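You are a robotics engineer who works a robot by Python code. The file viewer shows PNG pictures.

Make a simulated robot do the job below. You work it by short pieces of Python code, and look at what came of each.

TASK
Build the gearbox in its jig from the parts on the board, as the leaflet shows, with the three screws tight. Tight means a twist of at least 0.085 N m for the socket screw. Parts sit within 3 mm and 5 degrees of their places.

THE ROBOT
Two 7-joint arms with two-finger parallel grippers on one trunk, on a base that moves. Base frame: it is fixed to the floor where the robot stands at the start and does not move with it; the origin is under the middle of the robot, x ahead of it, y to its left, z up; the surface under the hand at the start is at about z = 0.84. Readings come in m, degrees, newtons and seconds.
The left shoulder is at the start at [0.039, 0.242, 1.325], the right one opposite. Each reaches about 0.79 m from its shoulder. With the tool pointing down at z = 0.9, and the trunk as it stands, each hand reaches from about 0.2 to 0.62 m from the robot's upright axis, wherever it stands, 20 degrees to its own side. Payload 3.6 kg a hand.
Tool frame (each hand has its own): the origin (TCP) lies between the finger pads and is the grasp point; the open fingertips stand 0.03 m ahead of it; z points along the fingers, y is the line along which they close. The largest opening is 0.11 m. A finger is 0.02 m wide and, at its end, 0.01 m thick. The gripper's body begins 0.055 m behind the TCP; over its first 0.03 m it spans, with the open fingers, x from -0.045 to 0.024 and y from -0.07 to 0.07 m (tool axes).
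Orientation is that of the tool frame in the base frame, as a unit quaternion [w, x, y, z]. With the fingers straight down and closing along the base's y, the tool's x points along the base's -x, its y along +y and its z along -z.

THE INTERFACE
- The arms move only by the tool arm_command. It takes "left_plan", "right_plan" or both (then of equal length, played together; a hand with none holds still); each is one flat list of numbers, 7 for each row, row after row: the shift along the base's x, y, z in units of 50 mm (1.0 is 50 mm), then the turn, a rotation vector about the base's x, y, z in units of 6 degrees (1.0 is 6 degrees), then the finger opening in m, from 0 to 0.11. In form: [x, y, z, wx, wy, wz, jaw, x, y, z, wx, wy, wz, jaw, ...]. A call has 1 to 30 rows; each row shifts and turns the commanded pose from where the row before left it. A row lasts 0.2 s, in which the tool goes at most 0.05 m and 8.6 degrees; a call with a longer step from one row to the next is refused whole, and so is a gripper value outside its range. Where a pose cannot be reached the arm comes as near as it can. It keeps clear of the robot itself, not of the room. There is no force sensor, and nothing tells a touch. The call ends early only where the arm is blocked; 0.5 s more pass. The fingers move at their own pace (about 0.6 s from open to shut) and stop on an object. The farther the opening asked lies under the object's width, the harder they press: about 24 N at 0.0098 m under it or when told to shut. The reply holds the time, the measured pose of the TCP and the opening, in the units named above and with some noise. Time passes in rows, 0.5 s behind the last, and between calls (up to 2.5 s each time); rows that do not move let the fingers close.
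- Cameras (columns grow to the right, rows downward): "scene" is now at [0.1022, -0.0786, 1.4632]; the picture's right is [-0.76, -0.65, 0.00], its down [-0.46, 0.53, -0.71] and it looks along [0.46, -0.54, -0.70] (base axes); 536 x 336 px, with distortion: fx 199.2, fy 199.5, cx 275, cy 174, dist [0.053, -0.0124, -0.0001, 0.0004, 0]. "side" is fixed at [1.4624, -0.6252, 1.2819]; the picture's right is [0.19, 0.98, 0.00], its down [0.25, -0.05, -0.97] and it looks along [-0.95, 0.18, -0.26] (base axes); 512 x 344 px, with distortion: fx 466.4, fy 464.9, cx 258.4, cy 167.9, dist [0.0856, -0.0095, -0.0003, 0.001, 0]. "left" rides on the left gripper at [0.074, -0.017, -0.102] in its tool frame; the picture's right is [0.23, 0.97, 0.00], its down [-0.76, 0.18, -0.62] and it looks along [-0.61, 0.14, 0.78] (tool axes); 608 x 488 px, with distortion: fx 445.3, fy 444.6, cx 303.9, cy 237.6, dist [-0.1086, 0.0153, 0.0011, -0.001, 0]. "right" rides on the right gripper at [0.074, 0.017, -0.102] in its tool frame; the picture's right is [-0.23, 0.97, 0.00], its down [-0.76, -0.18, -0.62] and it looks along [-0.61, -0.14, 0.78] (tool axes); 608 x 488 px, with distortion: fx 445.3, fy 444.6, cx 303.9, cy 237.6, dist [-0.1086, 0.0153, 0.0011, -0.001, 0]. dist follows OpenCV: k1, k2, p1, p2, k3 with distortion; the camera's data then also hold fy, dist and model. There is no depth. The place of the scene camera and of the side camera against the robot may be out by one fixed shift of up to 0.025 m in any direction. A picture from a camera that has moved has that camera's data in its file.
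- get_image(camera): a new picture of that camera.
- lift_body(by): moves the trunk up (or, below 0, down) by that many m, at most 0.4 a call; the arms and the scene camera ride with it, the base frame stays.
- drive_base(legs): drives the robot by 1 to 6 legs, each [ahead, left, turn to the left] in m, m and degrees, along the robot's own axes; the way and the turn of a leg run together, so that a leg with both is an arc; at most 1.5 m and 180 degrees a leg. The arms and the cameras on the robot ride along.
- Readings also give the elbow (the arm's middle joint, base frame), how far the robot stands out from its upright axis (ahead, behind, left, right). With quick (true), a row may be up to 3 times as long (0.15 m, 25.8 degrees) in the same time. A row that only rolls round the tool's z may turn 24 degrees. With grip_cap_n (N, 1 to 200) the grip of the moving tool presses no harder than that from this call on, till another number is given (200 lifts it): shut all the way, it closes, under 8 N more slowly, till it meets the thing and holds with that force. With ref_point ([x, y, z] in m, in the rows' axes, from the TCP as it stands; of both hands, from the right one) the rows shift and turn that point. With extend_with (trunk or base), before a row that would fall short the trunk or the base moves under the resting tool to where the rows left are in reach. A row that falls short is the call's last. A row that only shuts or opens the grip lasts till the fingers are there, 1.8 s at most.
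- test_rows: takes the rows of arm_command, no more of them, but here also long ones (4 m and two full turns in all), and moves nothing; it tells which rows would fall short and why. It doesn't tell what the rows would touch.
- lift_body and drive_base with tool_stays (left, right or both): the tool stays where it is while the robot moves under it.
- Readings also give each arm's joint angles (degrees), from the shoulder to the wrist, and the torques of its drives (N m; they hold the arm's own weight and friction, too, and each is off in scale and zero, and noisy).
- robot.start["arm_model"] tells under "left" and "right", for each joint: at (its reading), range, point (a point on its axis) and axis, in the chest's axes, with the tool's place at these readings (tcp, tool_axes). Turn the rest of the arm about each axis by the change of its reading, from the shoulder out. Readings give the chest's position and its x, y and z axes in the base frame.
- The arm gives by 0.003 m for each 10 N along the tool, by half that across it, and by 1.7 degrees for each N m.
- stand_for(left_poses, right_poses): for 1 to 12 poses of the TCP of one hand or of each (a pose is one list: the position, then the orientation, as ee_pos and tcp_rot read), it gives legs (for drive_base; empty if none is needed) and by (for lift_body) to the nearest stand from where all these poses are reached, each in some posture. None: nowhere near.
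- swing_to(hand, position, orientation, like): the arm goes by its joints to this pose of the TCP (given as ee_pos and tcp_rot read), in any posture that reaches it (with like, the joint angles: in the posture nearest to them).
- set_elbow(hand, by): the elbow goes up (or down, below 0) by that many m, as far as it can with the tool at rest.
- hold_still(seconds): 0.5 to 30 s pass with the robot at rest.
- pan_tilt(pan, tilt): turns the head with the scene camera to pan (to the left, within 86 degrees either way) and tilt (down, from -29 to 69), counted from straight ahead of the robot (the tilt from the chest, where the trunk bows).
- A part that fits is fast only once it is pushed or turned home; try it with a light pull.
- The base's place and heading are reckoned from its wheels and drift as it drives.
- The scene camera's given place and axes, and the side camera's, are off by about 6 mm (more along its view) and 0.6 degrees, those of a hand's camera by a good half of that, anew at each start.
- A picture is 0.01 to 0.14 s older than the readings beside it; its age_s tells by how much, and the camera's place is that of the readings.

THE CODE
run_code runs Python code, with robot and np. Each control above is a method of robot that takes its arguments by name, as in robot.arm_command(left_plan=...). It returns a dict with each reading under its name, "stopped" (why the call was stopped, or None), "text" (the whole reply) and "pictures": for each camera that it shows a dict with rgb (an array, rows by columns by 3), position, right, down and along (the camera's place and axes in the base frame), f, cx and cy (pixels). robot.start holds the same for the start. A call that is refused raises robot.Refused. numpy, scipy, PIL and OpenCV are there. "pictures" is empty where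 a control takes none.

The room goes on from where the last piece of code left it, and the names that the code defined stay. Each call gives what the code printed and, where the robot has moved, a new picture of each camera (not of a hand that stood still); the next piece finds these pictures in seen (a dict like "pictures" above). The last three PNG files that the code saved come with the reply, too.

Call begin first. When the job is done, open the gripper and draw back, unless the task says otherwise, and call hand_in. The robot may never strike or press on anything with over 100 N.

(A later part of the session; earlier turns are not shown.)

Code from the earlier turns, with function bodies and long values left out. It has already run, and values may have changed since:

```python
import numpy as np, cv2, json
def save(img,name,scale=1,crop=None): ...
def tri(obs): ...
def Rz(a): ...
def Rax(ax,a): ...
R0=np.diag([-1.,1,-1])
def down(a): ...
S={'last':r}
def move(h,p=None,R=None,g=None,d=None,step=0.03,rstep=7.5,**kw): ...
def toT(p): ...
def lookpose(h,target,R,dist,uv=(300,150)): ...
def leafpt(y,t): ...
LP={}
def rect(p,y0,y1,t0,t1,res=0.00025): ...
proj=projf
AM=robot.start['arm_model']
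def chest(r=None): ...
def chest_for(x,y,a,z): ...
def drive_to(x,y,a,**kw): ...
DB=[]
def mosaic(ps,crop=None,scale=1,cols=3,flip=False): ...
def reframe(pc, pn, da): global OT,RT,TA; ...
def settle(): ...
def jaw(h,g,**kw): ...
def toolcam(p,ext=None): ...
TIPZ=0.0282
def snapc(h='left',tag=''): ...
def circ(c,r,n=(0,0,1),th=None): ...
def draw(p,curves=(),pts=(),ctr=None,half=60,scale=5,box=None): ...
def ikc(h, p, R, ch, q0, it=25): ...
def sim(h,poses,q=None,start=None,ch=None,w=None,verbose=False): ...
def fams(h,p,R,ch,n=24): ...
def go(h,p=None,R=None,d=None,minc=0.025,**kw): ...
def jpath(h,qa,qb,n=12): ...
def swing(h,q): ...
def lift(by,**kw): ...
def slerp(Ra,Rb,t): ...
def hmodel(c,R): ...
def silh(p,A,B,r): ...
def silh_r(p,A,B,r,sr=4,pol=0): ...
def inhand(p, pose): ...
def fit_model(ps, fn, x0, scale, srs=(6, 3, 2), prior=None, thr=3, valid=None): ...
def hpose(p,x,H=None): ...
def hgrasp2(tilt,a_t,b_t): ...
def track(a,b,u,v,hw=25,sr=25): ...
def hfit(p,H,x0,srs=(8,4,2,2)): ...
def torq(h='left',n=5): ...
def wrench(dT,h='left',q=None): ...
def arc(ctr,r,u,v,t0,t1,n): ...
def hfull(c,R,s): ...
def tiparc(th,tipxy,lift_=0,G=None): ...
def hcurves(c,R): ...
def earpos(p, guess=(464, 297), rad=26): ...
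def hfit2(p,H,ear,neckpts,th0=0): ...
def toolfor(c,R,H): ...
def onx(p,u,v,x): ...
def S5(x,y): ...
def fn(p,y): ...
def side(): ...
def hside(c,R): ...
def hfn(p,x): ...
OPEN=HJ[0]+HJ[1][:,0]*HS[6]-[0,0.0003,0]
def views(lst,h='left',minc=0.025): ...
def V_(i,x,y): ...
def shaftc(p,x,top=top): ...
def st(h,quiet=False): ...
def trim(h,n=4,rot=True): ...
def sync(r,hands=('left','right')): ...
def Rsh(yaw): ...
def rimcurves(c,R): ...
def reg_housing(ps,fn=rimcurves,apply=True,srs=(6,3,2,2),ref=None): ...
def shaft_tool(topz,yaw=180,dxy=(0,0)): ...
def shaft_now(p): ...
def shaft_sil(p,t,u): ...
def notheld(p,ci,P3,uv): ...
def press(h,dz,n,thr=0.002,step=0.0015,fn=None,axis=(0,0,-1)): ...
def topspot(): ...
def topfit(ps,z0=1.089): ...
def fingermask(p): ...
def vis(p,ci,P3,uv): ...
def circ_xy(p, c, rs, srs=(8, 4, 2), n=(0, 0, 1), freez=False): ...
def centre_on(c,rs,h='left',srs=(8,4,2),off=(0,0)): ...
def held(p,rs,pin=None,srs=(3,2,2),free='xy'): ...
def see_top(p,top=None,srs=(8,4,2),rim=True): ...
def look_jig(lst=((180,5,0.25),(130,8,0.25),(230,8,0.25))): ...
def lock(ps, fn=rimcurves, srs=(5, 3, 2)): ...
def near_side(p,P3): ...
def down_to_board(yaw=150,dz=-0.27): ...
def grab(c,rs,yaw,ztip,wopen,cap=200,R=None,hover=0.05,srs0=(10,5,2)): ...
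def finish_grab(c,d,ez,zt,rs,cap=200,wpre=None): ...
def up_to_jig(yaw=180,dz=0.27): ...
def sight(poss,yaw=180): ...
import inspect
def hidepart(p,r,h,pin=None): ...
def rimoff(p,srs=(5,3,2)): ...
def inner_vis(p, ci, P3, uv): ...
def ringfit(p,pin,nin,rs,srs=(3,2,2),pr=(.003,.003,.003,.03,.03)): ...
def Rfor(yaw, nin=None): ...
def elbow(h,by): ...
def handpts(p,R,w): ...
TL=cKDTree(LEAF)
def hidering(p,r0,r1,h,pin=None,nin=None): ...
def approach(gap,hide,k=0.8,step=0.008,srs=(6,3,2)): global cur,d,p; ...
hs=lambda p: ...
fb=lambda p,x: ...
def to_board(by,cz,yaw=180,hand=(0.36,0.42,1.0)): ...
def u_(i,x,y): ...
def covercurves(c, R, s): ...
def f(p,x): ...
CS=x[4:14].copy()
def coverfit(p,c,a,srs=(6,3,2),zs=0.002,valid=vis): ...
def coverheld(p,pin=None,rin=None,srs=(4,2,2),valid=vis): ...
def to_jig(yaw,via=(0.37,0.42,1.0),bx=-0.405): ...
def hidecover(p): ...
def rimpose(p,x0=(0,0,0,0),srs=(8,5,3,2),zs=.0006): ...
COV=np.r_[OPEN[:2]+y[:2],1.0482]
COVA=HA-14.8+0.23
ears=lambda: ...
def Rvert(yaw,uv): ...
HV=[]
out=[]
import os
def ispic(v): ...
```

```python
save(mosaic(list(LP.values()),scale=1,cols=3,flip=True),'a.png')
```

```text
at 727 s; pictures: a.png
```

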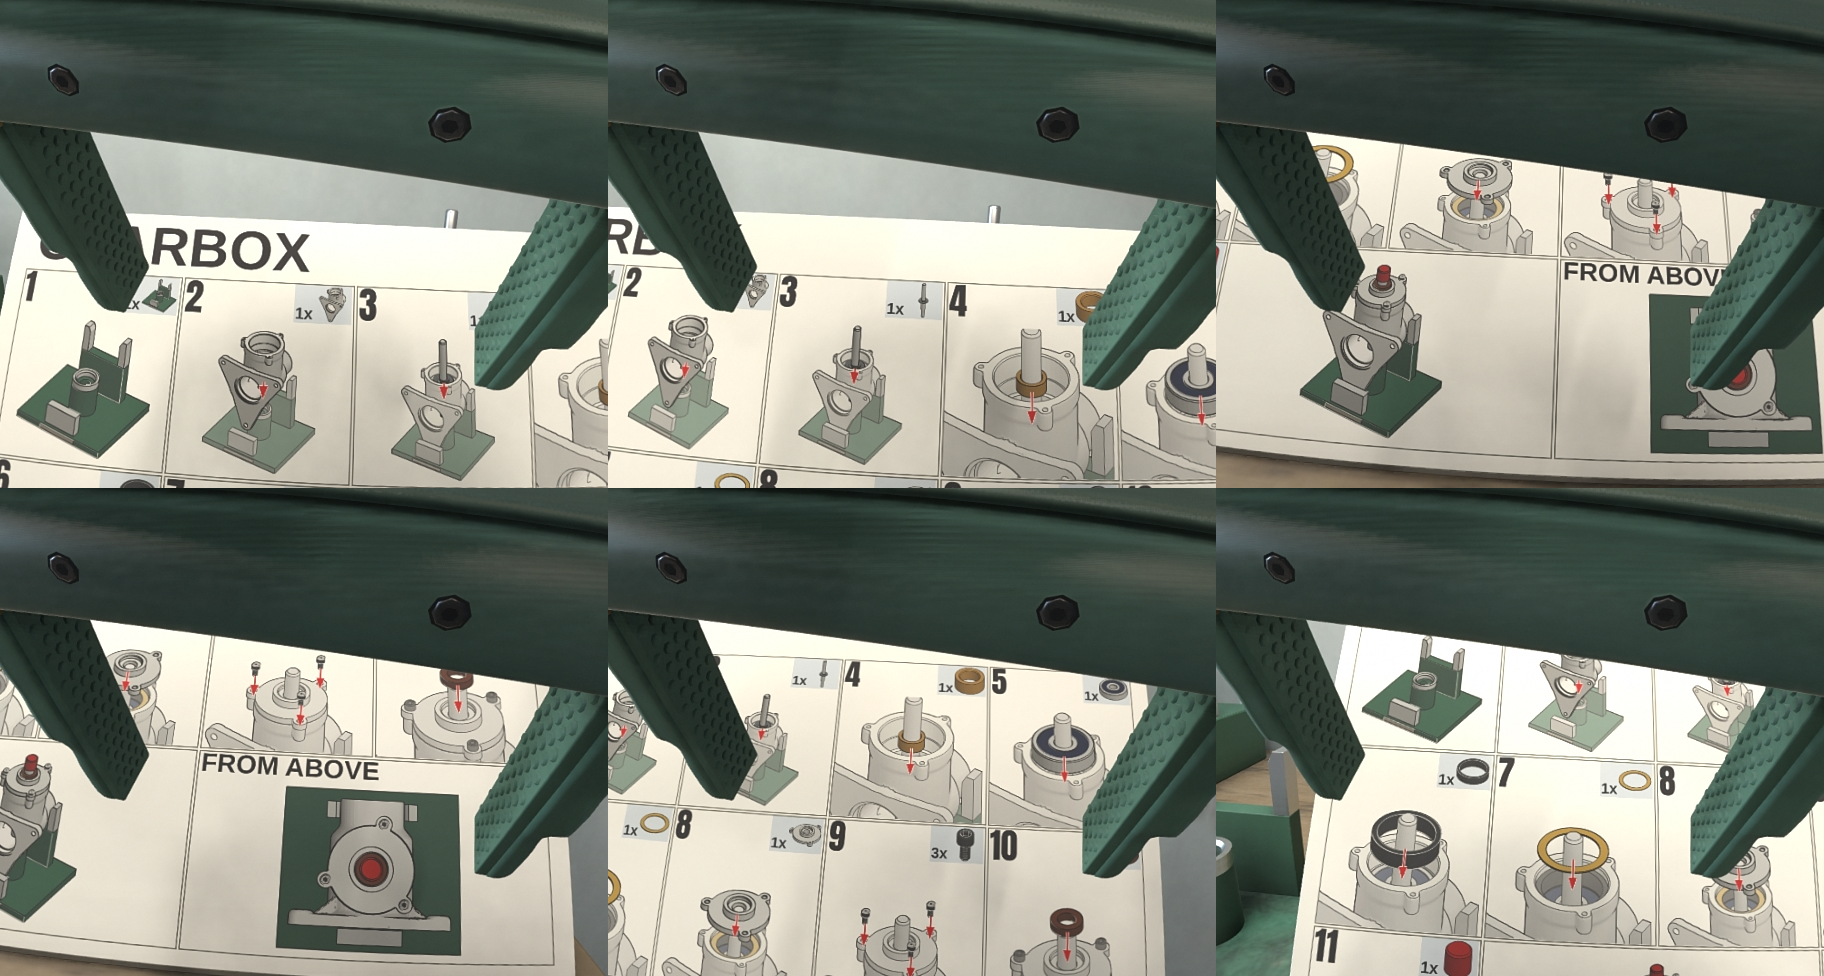

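```python
move('left',d=[0,0,0.03]); go('left',[0.17,0.56,1.2],down(190),g=0.11); st('left')
to_board(0.52,1.19,180,hand=(0.36,0.45,0.99))
ps=sight([[0.37,0.42,0.985],[0.37,0.33,0.97]],180)
SC0=np.array([0.255,0.33,0.868])
for yaw,pit in ((180,0),(180,-15),(150,-5),(215,-5),(120,0)):
    R=Rz(yaw)@Rax([0,1,0],pit)@R0; pp=lookpose('left',SC0,R,0.175,(300,170)); print(yaw,pit,np.round(pp,3),sim('left',[(pp,R)]))
```

```text
left p [0.1711 0.5611 1.2003] err mm [1.1 1.1 0.3] rot [-0.22 -0.13  0.28] w 0.1095 J [9.6, 131.1, -63.8, 120.4, -70.7, 37.0, 57.0] t 728.8
base (array([-0.3152,  0.5188]), np.float64(-70.1)) None [0.384, 0.303, 0.712, 0.61] []
chest [-0.297   0.4669  1.1909] None []
left p [0.3608 0.4513 0.9923] err mm [0. 0. 0.] rot [0. 0. 0.] w 0.1095 J [8.9, 126.9, -46.4, 99.6, -63.2, 56.3, 31.8] t 735.7
elbow [0.1892 0.603  1.3569]
left p [0.3705 0.4186 0.9832] err mm [ 0.5 -1.4 -1.8] rot [-0.25  0.05  0.12] w 0.1095 J [1.8, 124.0, -37.7, 95.2, -64.7, 58.5, 34.1] t 737.2
left p [0.3717 0.3311 0.9689] err mm [ 1.7  1.1 -1.1] rot [-0.27  0.21  0.12] w 0.1095 J [-21.3, 123.2, -12.6, 85.7, -65.5, 61.7, 40.3] t 739.0
reg 59 / 83 shift [-3.2 -0.6] yaw 0.72 rms 0.99
frame -102.47385387361848 [ 0.3819 -0.123   0.    ] base (array([-0.3107,  0.5274]), np.float64(-70.83))
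reg 63 / 86 shift [-0.1 -0.2] yaw -0.01 rms 0.99
frame -102.48261963047587 [ 0.3817 -0.1228  0.    ] base (array([-0.3107,  0.5275]), np.float64(-70.82))
180 0 [0.266 0.331 0.918] (True, 0.043, array([-22., 127., -14., 110., -76.,  43.,  73.]), 20)
180 -15 [0.279 0.331 0.913] (True, 0.091, array([-26., 117.,  -7.,  96., -63.,  61.,  45.]), 25)
150 -5 [0.269 0.324 0.917] (True, 0.058, array([-25., 122.,  -7., 104., -75.,  54.,  34.]), 24)
215 -5 [0.267 0.34  0.917] (True, 0.055, array([-19., 125., -19., 109., -66.,  40.,  98.]), 22)
120 0 [0.262 0.321 0.918] (True, 0.039, array([-22., 122.,  -9., 110., -84.,  50.,  16.]), 24)
at 739 s; pictures: scene, right, left, side
```

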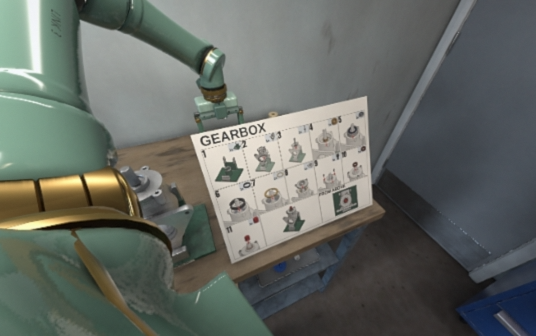

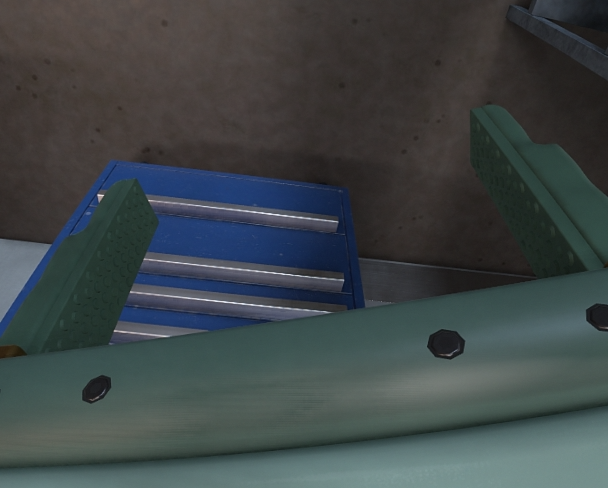

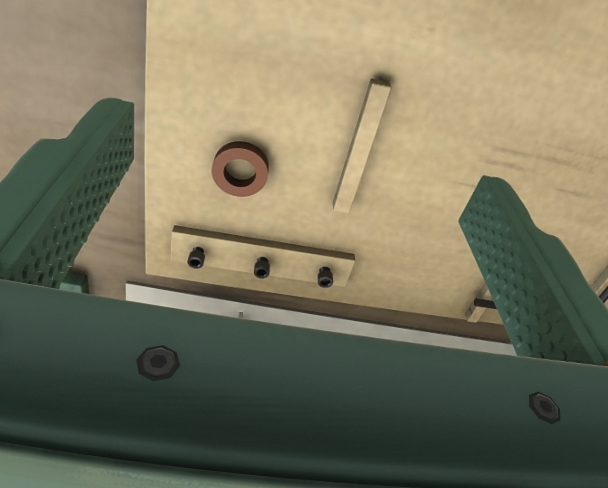

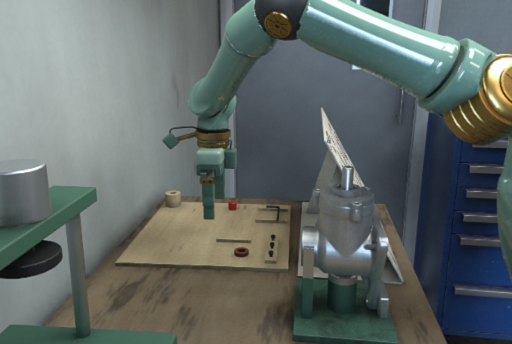

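```python
SCV=views([(SC0,180,-20,0.175,(300,170)),(SC0,180,0,0.172,(300,170)),(SC0,140,-5,0.175,(300,170)),(SC0,220,-5,0.175,(300,170))])
def gam(p,g=0.55):
    q=dict(p); q['rgb']=(255*(p['rgb']/255.)**g).astype(np.uint8); return q
save(np.vstack([np.hstack([draw(gam(q),[],ctr=SC0+[0,dy,0],half=30,scale=7) for q in SCV]) for dy in(0.035,0,-0.035)]),'a.png')
```

```text
left p [0.2837 0.3306 0.9091] err mm [ 1.3 -0.8 -1.9] rot [0.35 0.12 0.05] w 0.1095 J [-31.7, 116.3, -3.6, 89.6, -58.0, 67.0, 36.1] t 740.8
left p [0.264  0.3309 0.9137] err mm [-0.6 -0.3 -1.5] rot [0.47 0.21 0.14] w 0.1095 J [-24.5, 129.7, -15.2, 109.5, -70.1, 39.4, 70.8] t 742.3
left p [0.267  0.3194 0.9154] err mm [-0.8 -1.8 -1.2] rot [ 0.13 -0.06 -0.04] w 0.1095 J [-27.6, 125.1, -7.2, 103.7, -72.4, 52.1, 24.7] t 744.3
left p [0.2686 0.3405 0.9159] err mm [ 2.7 -0.5 -0.7] rot [ 0.12  0.24 -0.1 ] w 0.1095 J [-21.6, 129.6, -20.9, 109.3, -56.9, 35.3, 98.1] t 747.4
at 747 s; pictures: scene, left, side, a.png
```

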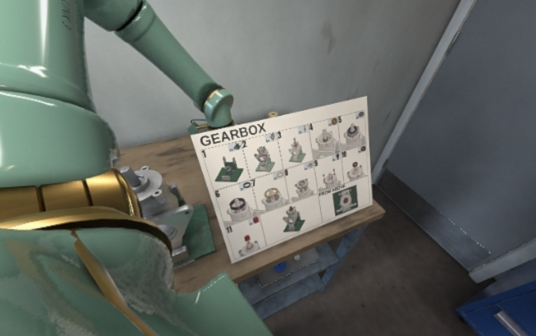

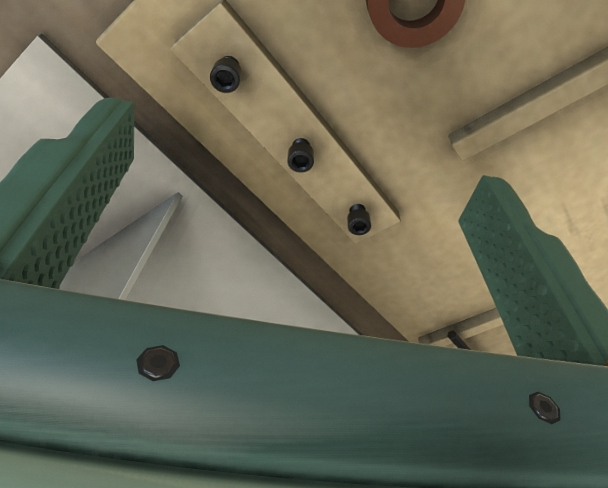

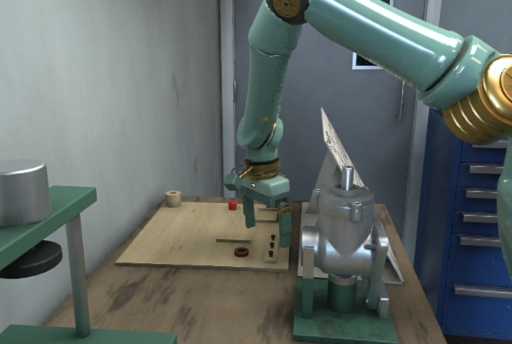

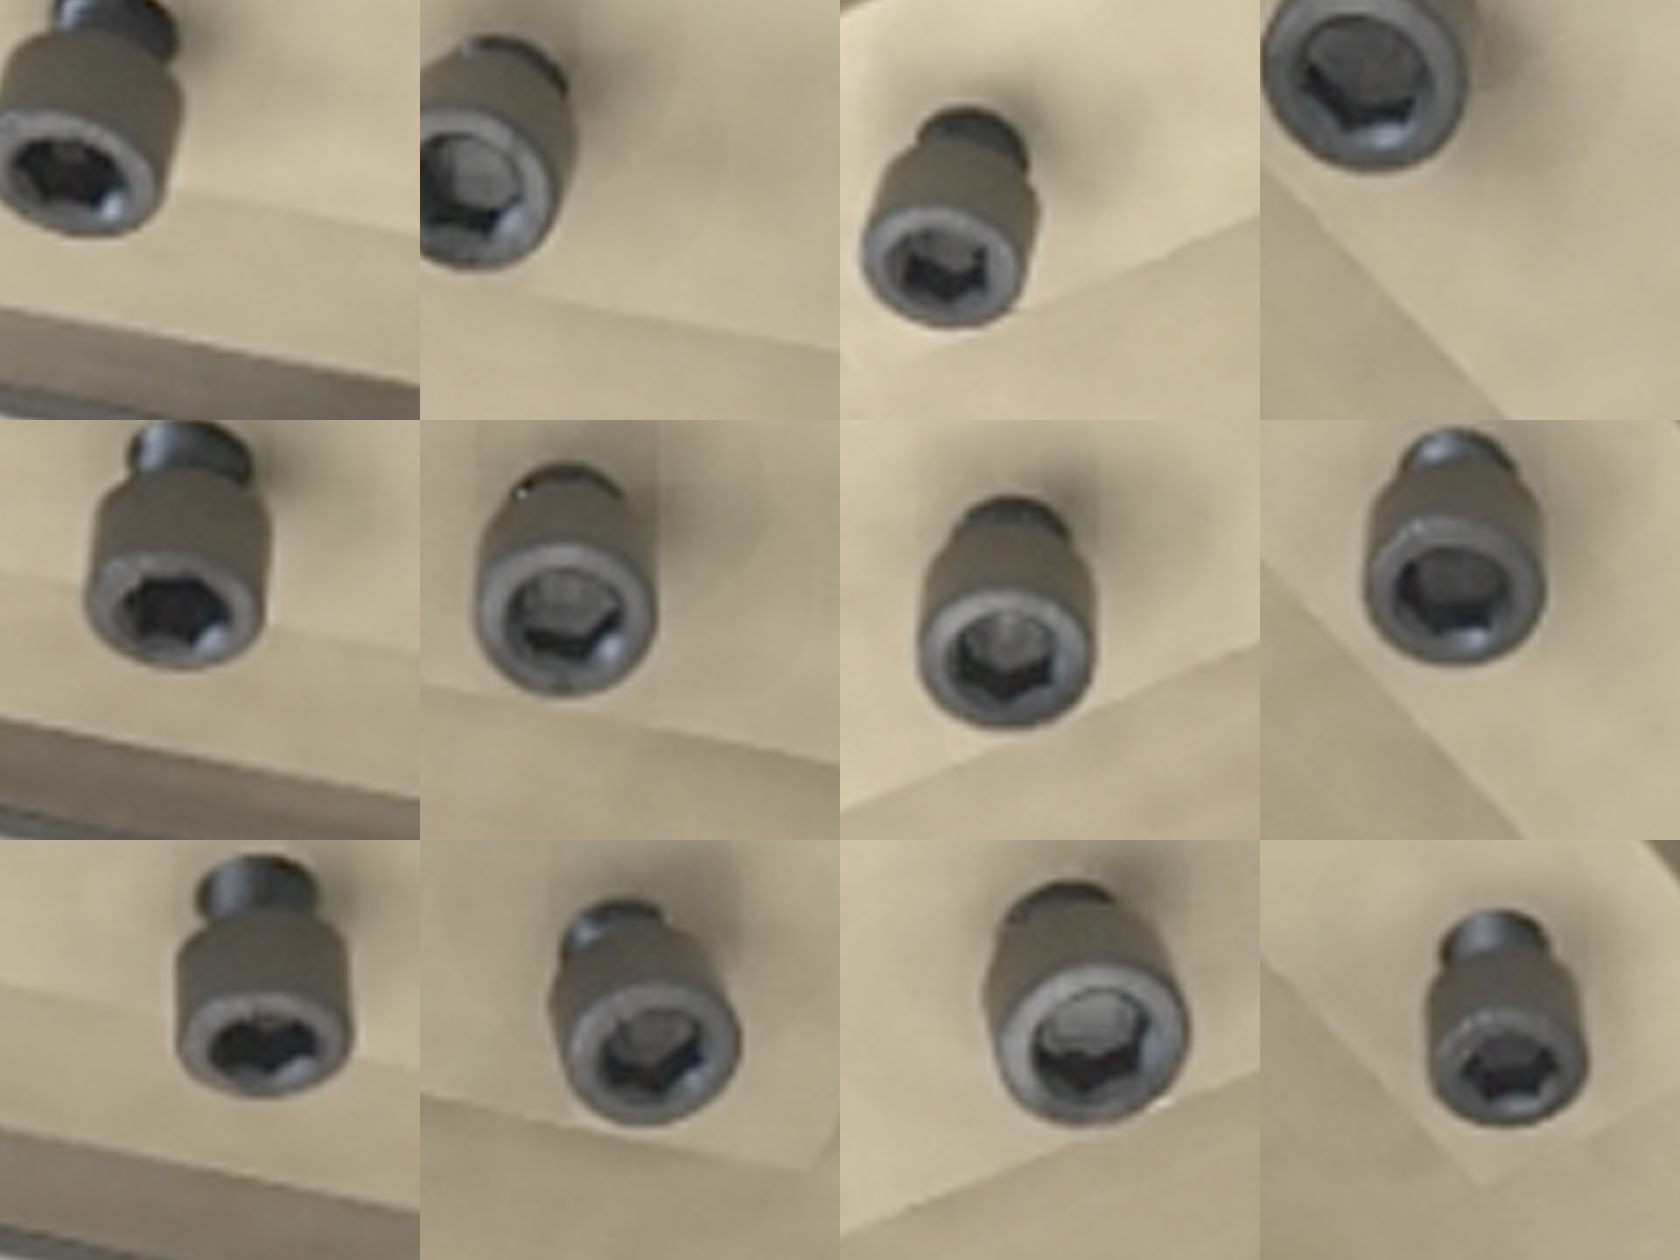

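```python
def uvof(q,dy,col,row,x,y):
    u,v=np.round(proj(q,SC0+[0,dy,0])[0]); return (q,u-30+(x-420*col+0.5)/7-0.5,v-30+(y-420*row+0.5)/7-0.5)
obs=[[(0,78,172),(1,475,188),(2,945,267),(3,1365,75)],[(0,176,610),(1,566,617),(2,1005,660),(3,1455,592)],[(0,266,1047),(1,648,1053),(2,1091,1043),(3,1508,1068)]]
SCP=[]
for row,dy in enumerate((0.035,0,-0.035)):
    t=tri([uvof(SCV[c_],dy,c_,row,x,y) for c_,x,y in obs[row]]); print(t); SCP.append(t[0])
def headcurves(p,t,r=0.005,h=0.006,n=(0,0,1.)):
    n=np.array(n,float); v=p['position']-t; v-=n*(v@n); v/=np.linalg.norm(v); w=np.cross(n,v)
    A=lambda c,r_,a0,a1,k:c+r_*(np.cos(np.radians(np.linspace(a0,a1,k)))[:,None]*v+np.sin(np.radians(np.linspace(a0,a1,k)))[:,None]*w)
    return [(A(t-n*0.0004,r,85,275,24),0)]+[(L_,0) for L_ in silh(p,t-n*0.001,t-n*(h-0.0008),r)]+[(A(t-n*h,r,48,85,6),0),(A(t-n*h,r,-85,-48,6),0)]
def f(p,x):
    k=[i for i,v in enumerate(SCV) if v is p][0]; return [c_ for j in range(3) for c_ in headcurves(p,np.r_[x[2*j:2*j+2],x[6]]+x[9+3*k:12+3*k],x[7],x[8])]
x0=np.r_[SCP[0][:2],SCP[1][:2],SCP[2][:2],np.mean([s[2] for s in SCP]),0.005,0.006,np.zeros(12)]
x=fit_model(SCV,f,x0,[.001]*21,srs=(4,2,2),prior=[.005]*9+[.0005]*12); print(np.round(x*1000,2))
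save(np.vstack([np.hstack([draw(gam(q),[a for a,_ in f(q,x)],ctr=SCP[j]-[0,0,0.004],half=28,scale=7) for q in SCV]) for j in range(2)]),'a.png')
```

```text
(array([0.2547, 0.3729, 0.8672]), [array([-2. ,  1.1]), array([ 1.2, -0.7]), array([-0.2, -2. ]), array([-1.3,  1.4])])
(array([0.2552, 0.3329, 0.8677]), [array([-2.1,  1.2]), array([ 2.3, -0.4]), array([-0.5, -2. ]), array([-1.4,  0.4])])
(array([0.2554, 0.2929, 0.8678]), [array([-2.4,  0.9]), array([ 3. , -0.3]), array([-0.5, -1.7]), array([-1.3, -0. ])])
fit med 0.08 inl 734/738
[254.75 373.18 255.01 332.97 255.24 292.81 867.93   4.83   6.15   0.54  -0.67  -0.2   -0.57   0.7   -0.36  -0.64   0.1    0.16   0.68  -0.1    0.43]
at 747 s; pictures: a.png
```

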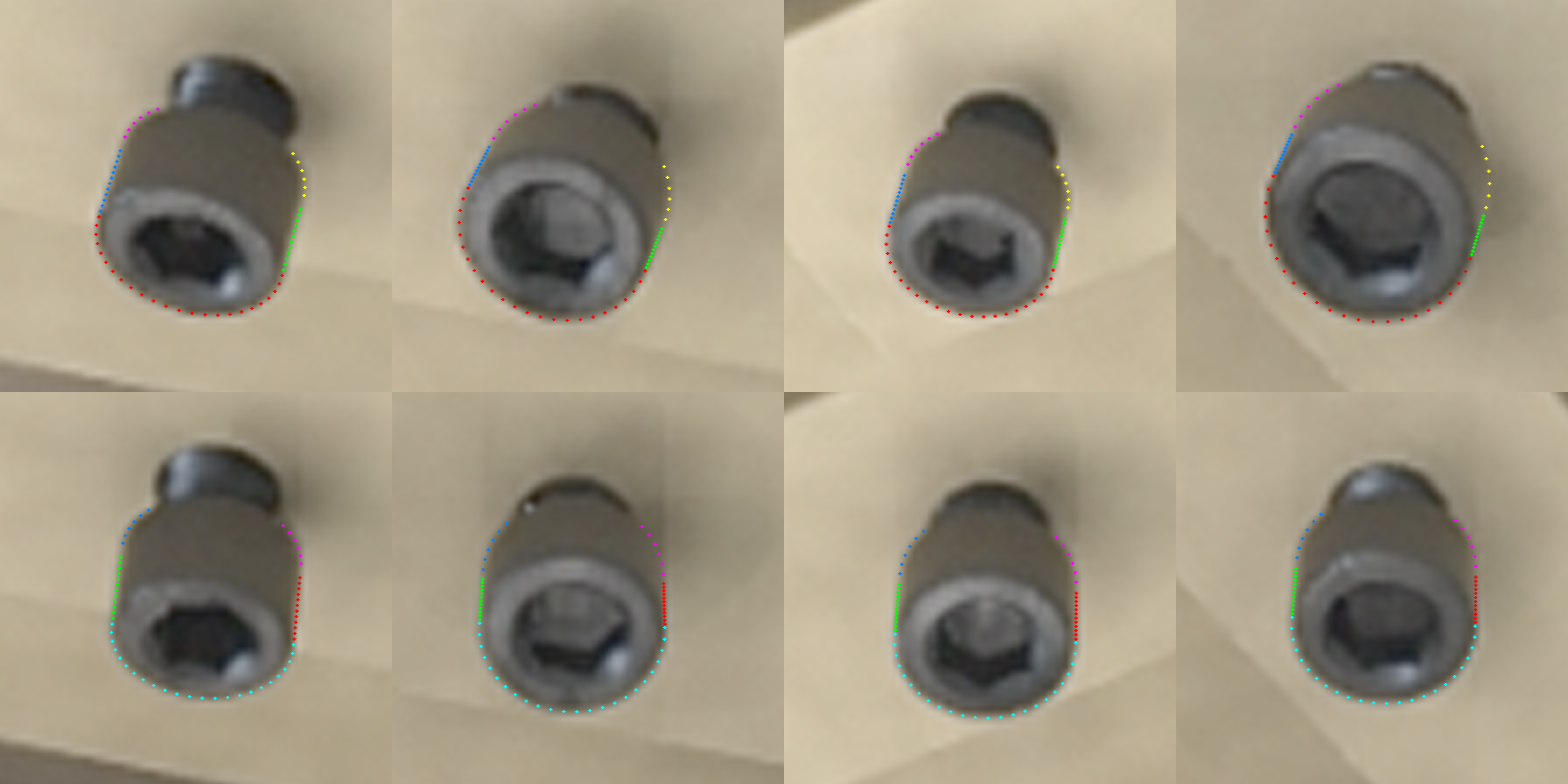

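```python
SCP=[np.r_[x[2*j:2*j+2],x[6]] for j in range(3)]; HRAD,HH=0.00485,0.0062
print(AM['left']['range'])
def headfit(p,t,srs=(5,3,2),zs=0.0005):
    y=fit_model([p],lambda p,y:headcurves(p,t+y,HRAD,HH),np.zeros(3),[.001]*3,srs=srs,prior=[.004,.004,zs],valid=vis)
    print('head',np.round((t+y)*1000,2),'rel',np.round((t+y-p['tool'][0])*1000,2)); return t+y
def over_screw(t):
    go('left',np.r_[t[:2],t[2]+TIPZ+0.02],down(180),g=0.024,minc=0.02); settle(); st('left'); p=snapc(); t1=headfit(p,t,(8,4,2)); d=t1-p['tool'][0]
    move('left',d=[d[0],d[1],d[2]+TIPZ+0.004],step=0.006); settle(); st('left'); p=snapc(); t2=headfit(p,t1,(6,3,2)); return p,t2
p,t=over_screw(SCP[0])
save(draw(gam(p),[a for a,_ in headcurves(p,t,HRAD,HH)],ctr=t,half=80,scale=5),'a.png')
```

```text
[[-66.0, 170.0], [-23.0, 147.0], [-147.0, 147.0], [2.0, 144.0], [-164.0, 164.0], [-164.0, 164.0], [-172.0, 172.0]]
left p [0.2542 0.3724 0.9132] err mm [-0.5 -0.8 -2.9] rot [ 0.09 -0.07  0.14] w 0.0236 J [-18.0, 131.5, -26.0, 117.2, -70.8, 31.9, 73.4] t 749.4
fit med 0.13 inl 57/59
head [255.06 373.   867.63] rel [  0.91   0.18 -45.81]
left p [0.2558 0.3739 0.9003] err mm [ 0.2  0.5 -2.2] rot [0.16 0.02 0.3 ] w 0.0236 J [-20.2, 129.9, -25.0, 116.2, -73.1, 31.1, 75.3] t 750.9
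fit med 0.13 inl 58/60
head [254.85 373.57 867.4 ] rel [ -0.88  -0.61 -32.89]
at 751 s; pictures: scene, left, side, a.png
```

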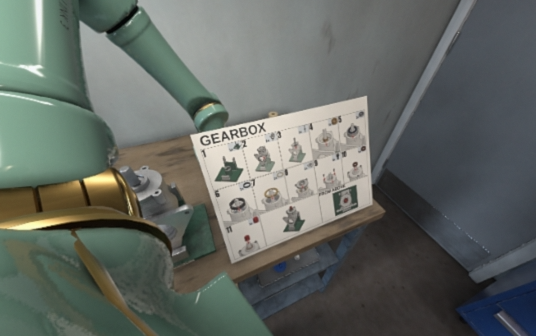

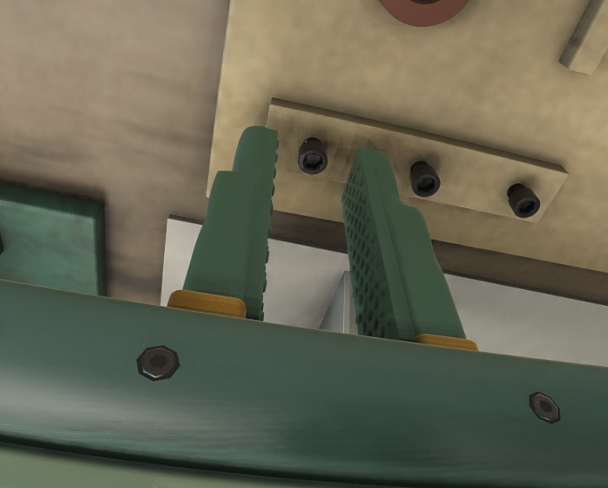

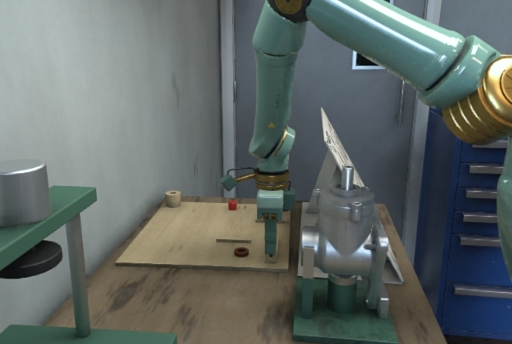

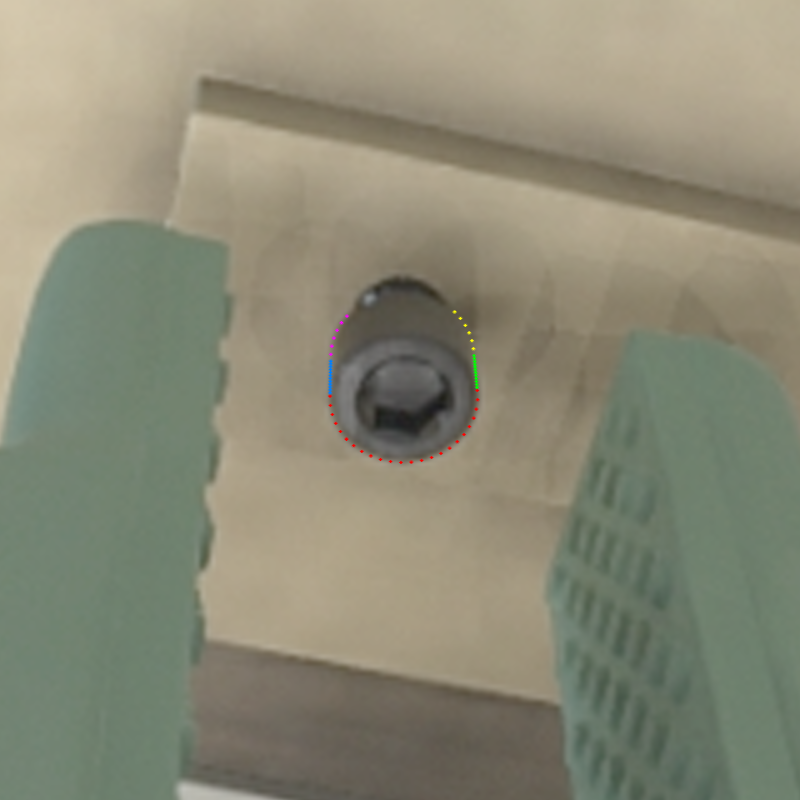

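```python
def take_screw(p,t):
    d=t-p['tool'][0]; move('left',d=[d[0]*0.7,d[1]*0.7,d[2]+0.0227],g=0.018,step=0.004); settle(); st('left'); p=snapc(); t=headfit(p,t,(5,3,2))
    jaw('left',0.0,grip_cap_n=200); settle(); st('left'); p1=snapc()
    move('left',d=[0,0,0.012],step=0.003); move('left',d=[0,0,0.03],step=0.01); settle(); st('left'); p2=snapc()
    return p,p1,p2,p['tool'][1].T@(t-p['tool'][0])
p0_,p1,p2,PIN=take_screw(p,t); print(PIN*1000)
save(np.hstack([draw(gam(toolcam(q)),[],ctr=PIN+[0,0,0.004],half=40,scale=7) for q in(p0_,p1,p2)]),'a.png')
```

```text
left p [0.2551 0.3729 0.8894] err mm [ 0.1 -0.  -2.9] rot [0.16 0.02 0.3 ] w 0.0179 J [-23.0, 129.5, -23.9, 115.6, -74.1, 29.4, 77.2] t 752.5
fit med 0.36 inl 49/62
head [252.13 371.31 863.24] rel [ -2.83  -1.88 -26.01]
left p [0.2552 0.3725 0.8892] err mm [ 0.2 -0.4 -3.1] rot [0.16 0.02 0.3 ] w 0.0089 J [-23.1, 129.5, -23.8, 115.5, -74.1, 29.4, 77.2] t 753.5
left p [0.2564 0.3722 0.9322] err mm [ 1.4 -0.7 -2.1] rot [0.16 0.02 0.3 ] w 0.0089 J [-12.9, 131.8, -27.3, 117.9, -70.2, 36.1, 70.4] t 756.3
[-2.8124  1.9173 26.0096]
at 756 s; pictures: scene, left, side, a.png
```

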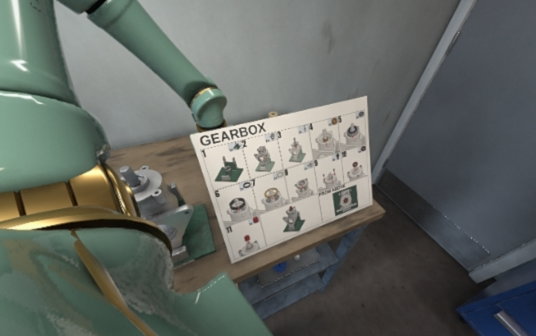

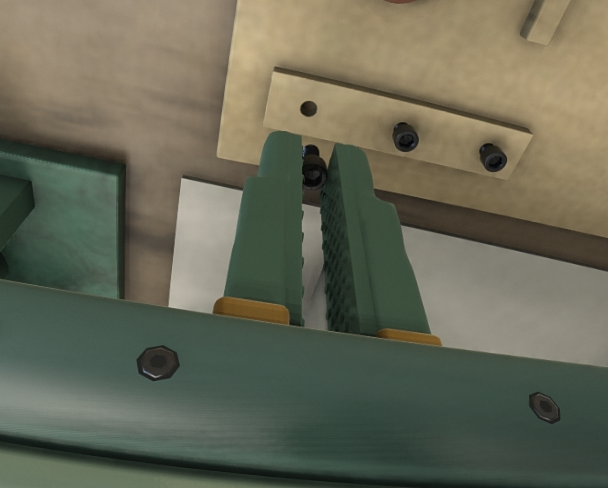

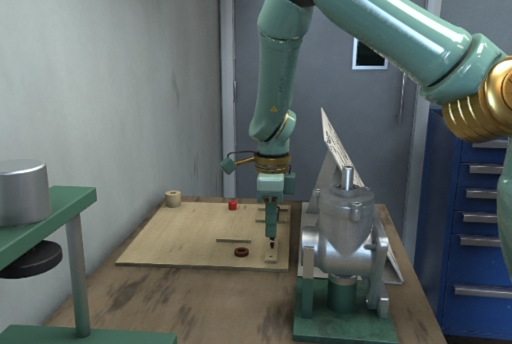

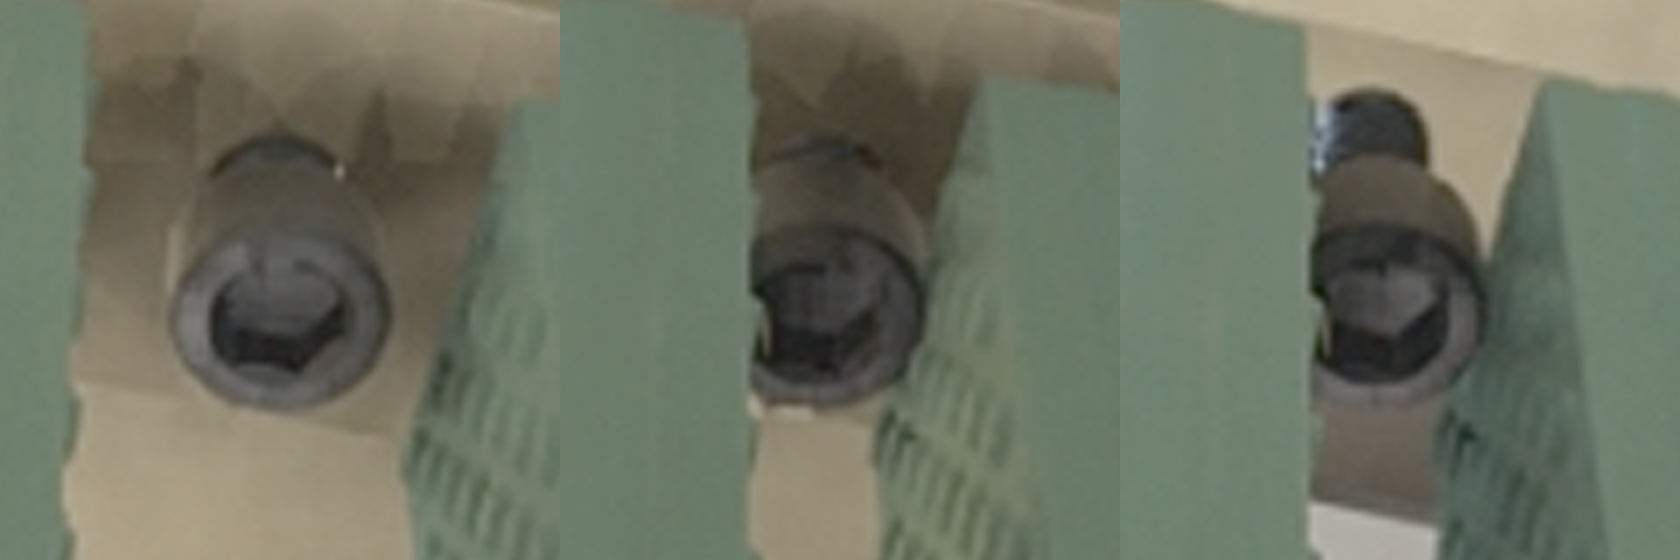

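```python
def screwcurves(p,t,n,L=0.012,rs=0.00285):
    v=p['position']-t; v-=n*(v@n); v/=np.linalg.norm(v); w=np.cross(n,v)
    A=lambda c,r_,a0,a1,k:c+r_*(np.cos(np.radians(np.linspace(a0,a1,k)))[:,None]*v+np.sin(np.radians(np.linspace(a0,a1,k)))[:,None]*w)
    return [(A(t-n*0.0004,HRAD,85,275,24),0),(A(t-n*HH,HRAD,-85,85,20),0),(A(t-n*(HH+L-0.0005),rs,-85,85,16),0)]+[(L_,0) for L_ in silh(p,t-n*0.001,t-n*(HH-0.0008),HRAD)+silh(p,t-n*(HH+0.007),t-n*(HH+L-0.001),rs)]
def screwheld(p,z,x0=(0,0,0,0),L=0.012):
    tc=toolcam(p); tc['fm']=fingermask(p); tc['rgb']=gam(p)['rgb']
    def g(y): n=np.array([y[2],y[3],-1.]); return np.array([y[0],y[1],z]),n/np.linalg.norm(n)
    f=lambda q,y:screwcurves(q,*g(y),L)
    y=fit_model([tc],f,np.array(x0,float),[.001,.001,.02,.02],srs=(4,3,2),valid=vis,prior=[.01,.01,.3,.3]); t,n=g(y)
    print('head',np.round(t*1000,2),'tilt',np.round(np.degrees(y[2:]),1),'tip',np.round((t-n*(HH+L))*1000,2)); return t,n,draw(tc,[a for a,_ in f(tc,y)],ctr=t+[0,0,0.006],half=35,scale=10)
ZH=p1['tool'][0][2]-0.8676; print(ZH)
t,n,a=screwheld(p2,ZH); save(a,'a.png')
```

```text
0.021446819502048187
fit med 0.04 inl 33/35
head [ 0.12 -0.34 21.45] tilt [ 2.6 -1.2] tip [-0.7   0.05 39.62]
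at 756 s; pictures: a.png
```

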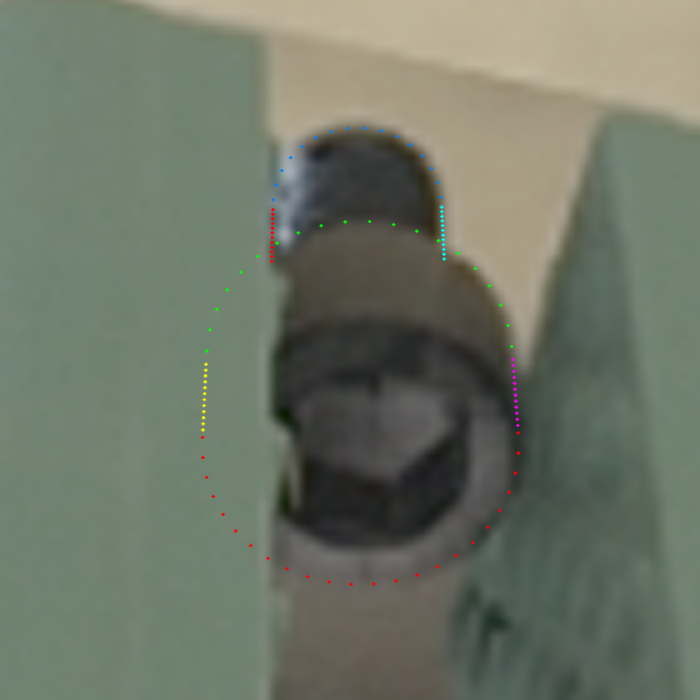

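```python
TIPS=np.array([0.0,-0.0001,0.0396]); PIN=t
go('left',[0.30,0.40,0.96],down(180)); to_jig(200,via=(0.36,0.45,0.99))
go('left',[0.2,0.55,1.2],down(220)); st('left')
COV=np.r_[OPEN[:2]+[0.0004,0.0002],1.0482]; COVA=-16.3
q_=np.array(S['last']['left_joint angles'])
for e in ears():
    pp=np.r_[e[:2],1.078]; q,ok=ikc('left',pp,down(220),chest(),q_,200)
    cl=[TL.query(handpts(pp,down(y_),0.015))[0].min() for y_ in range(-80,280,20)]
    print(np.round(pp,3),ok,np.round(q),np.round(np.array(cl)*1000))
```

```text
chest [-0.309   0.5202  1.443 ] None []
base (array([-0.4073,  0.5194]), np.float64(-69.92)) None [0.385, 0.309, 0.71, 0.608] []
left p [0.2664 0.4513 1.2413] err mm [0. 0. 0.] rot [0. 0. 0.] w 0.0089 J [-12.3, 126.8, -34.5, 93.5, -58.5, 56.8, 53.0] t 764.3
left p [0.1987 0.5494 1.2005] err mm [-1.3 -0.6  0.5] rot [-0.25 -0.03  0.06] w 0.0089 J [-1.1, 132.2, -60.0, 114.8, -53.9, 32.9, 74.5] t 765.9
[0.173 0.522 1.078] True [-28. 117. -41. 111. -82.  18. 113.] [49. 38. 17. 21. 26. 22. 38. 43. 47. 42. 58. 37. 22. 27. 21. 18. 38. 49.]
[0.119 0.578 1.078] True [-38. 125. -50. 123. -25.  -8.  71.] [113. 109.  90.  77.  81.  90.  86.  88.  64.  68.  69.  90.  92.  85.  90.  79.  78.  94.]
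[0.098 0.504 1.078] True [-48. 133. -32. 125.   3. -10.  58.] [44. 59. 59. 49. 31. 28. 37. 34. 42. 43. 43. 40. 56. 48. 34. 37. 33. 25.]
at 766 s; pictures: scene, right, left, side
```

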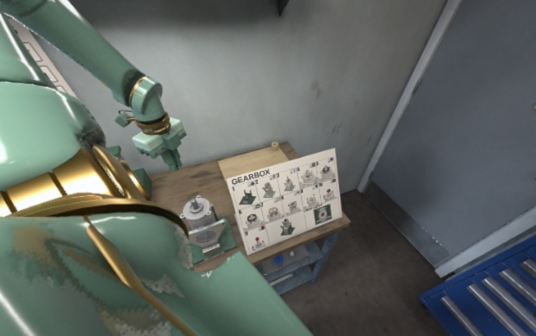

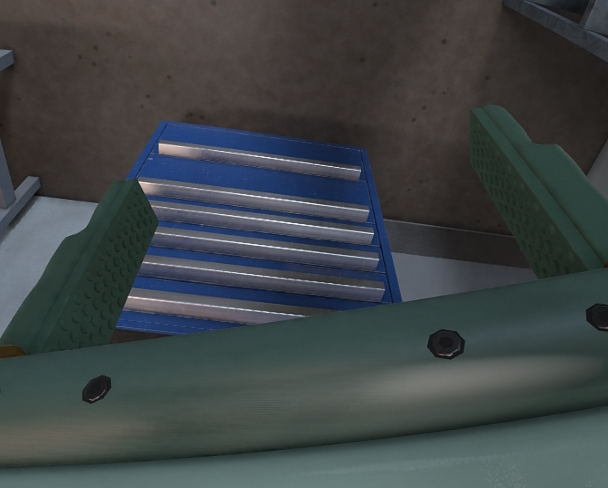

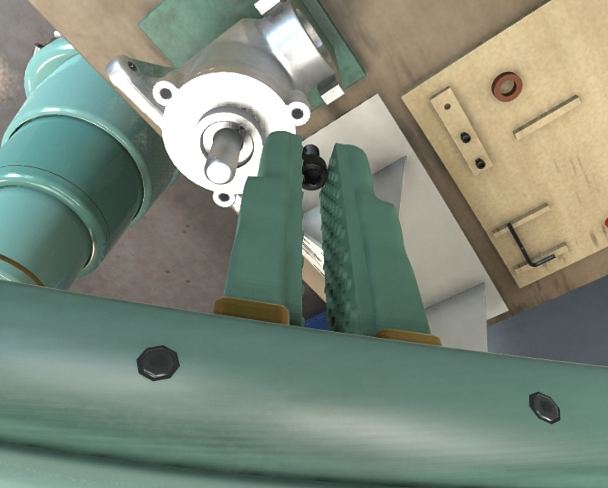

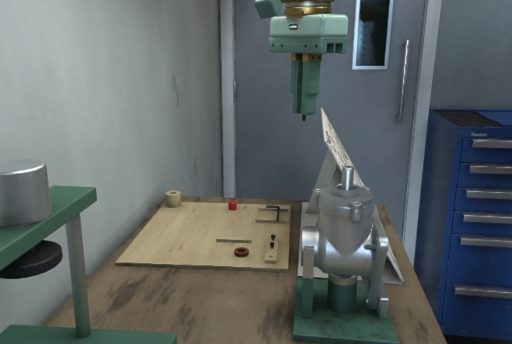

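```python
print('start base',toT(np.zeros(3)))
q_=np.array([0,120,-50,110,-80,45,85.])
for bx,cz in ((-0.407,1.40),(-0.407,1.35),(-0.45,1.40),(-0.45,1.35),(-0.45,1.30),(-0.49,1.35),(-0.49,1.30)):
    ch=chest_for(bx,0.52,-70,cz); out=[]
    for e in ears():
        q,ok=ikc('left',np.r_[e[:2],1.078],down(220),ch,q_,200); out.append((bool(ok),np.round(q).astype(int).tolist()))
    print(bx,cz,out)
```

```text
start base [-0.0374 -0.3992  0.    ]
-0.407 1.4 [(True, [0, 117, -57, 116, -89, 33, 107]), (True, [19, 120, -80, 128, -109, 31, 120]), (True, [19, 112, -66, 131, -118, 48, 129])]
-0.407 1.35 [(True, [14, 123, -62, 120, -86, 42, 99]), (True, [18, 131, -76, 132, -94, 30, 108]), (True, [21, 122, -63, 135, -107, 48, 123])]
-0.45 1.4 [(True, [2, 114, -56, 106, -81, 39, 93]), (True, [4, 121, -70, 119, -84, 23, 103]), (True, [3, 115, -55, 122, -102, 38, 120])]
-0.45 1.35 [(True, [13, 120, -60, 110, -79, 45, 88]), (True, [19, 128, -75, 123, -82, 34, 93]), (True, [13, 123, -58, 126, -94, 43, 111])]
-0.45 1.3 [(True, [27, 125, -63, 113, -82, 57, 83]), (True, [38, 134, -78, 125, -87, 52, 84]), (True, [33, 127, -63, 129, -94, 58, 101])]
-0.49 1.35 [(True, [10, 117, -57, 100, -74, 50, 78]), (True, [19, 125, -73, 114, -75, 39, 81]), (True, [11, 121, -57, 117, -86, 44, 99])]
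-0.49 1.3 [(True, [21, 122, -60, 102, -76, 59, 74]), (True, [34, 131, -75, 116, -80, 53, 76]), (True, [28, 125, -61, 120, -88, 57, 93])]
at 766 s; pictures: none, as the robot has not moved
```

```python
go('left',[0.235,0.55,1.27],down(220))
drive_to(-0.44,0.52,-70); lift(1.35-chest()[0][2]); st('left'); print(toT(S['last']['left_elbow']))
def reg_cover(ps,srs=(16,8,4,2),apply=True):
    n=len(ps)
    def f(p,x):
        k=[i for i,v in enumerate(ps) if v is p][0]; return covercurves(COV+x[:3]+x[4+3*k:7+3*k],Rz(COVA+np.degrees(x[3])),CS)[:8]
    x=fit_model(ps,f,np.zeros(4+3*n),[.001]*3+[.01]+[.001]*3*n,srs=srs,prior=[.01,.01,.001,.02]+[.0004]*3*n,valid=cvis)
    print('cover shift',np.round(x[:3]*1000,2),'yaw %.2f'%np.degrees(x[3])); im=np.hstack([draw(p,[a for a,_ in f(p,x)],ctr=COV,half=130,scale=2.5) for p in ps])
    if apply: reframe(COV[:2]+x[:2],COV[:2],np.degrees(-x[3]))
    return im
def cvis(p,ci,P3,uv):
    C=p['position']; ts=np.linspace(0.005,0.5,60)[:,None,None]; L=P3[None]+(C-P3)[None]*ts; r_=np.linalg.norm(L[...,:2]-COV[:2],axis=2)
    ok=~((r_<0.0105)&(L[...,2]<1.092)).any(0)
    if ci<6: ok&=~((r_<0.022)&(L[...,2]<COV[2]+0.0105)).any(0)
    return ok&vis(p,ci,P3,uv)
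go('left',[0.215,0.50,1.17],down(235)); settle(); st('left'); p=snapc()
save(reg_cover([p],apply=False),'a.png')
```

```text
base (array([-0.4393,  0.5189]), np.float64(-70.22)) None [0.386, 0.317, 0.704, 0.607] []
chest [-0.4339  0.505   1.3493] None []
left p [0.2006 0.5501 1.1785] err mm [0. 0. 0.] rot [0. 0. 0.] w 0.0089 J [2.7, 139.9, -60.7, 107.7, -41.7, 46.4, 54.8] t 770.2
[0.0098 0.6332 1.573 ]
left p [0.2178 0.4993 1.169 ] err mm [ 2.8 -0.7 -1. ] rot [ 0.22 -0.04  0.2 ] w 0.0089 J [-9.0, 138.9, -50.6, 102.2, -36.0, 46.8, 71.4] t 771.8
fit med 0.15 inl 113/124
cover shift [1.25 3.   0.84] yaw -0.62
at 772 s; pictures: scene, right, left, side, a.png
```

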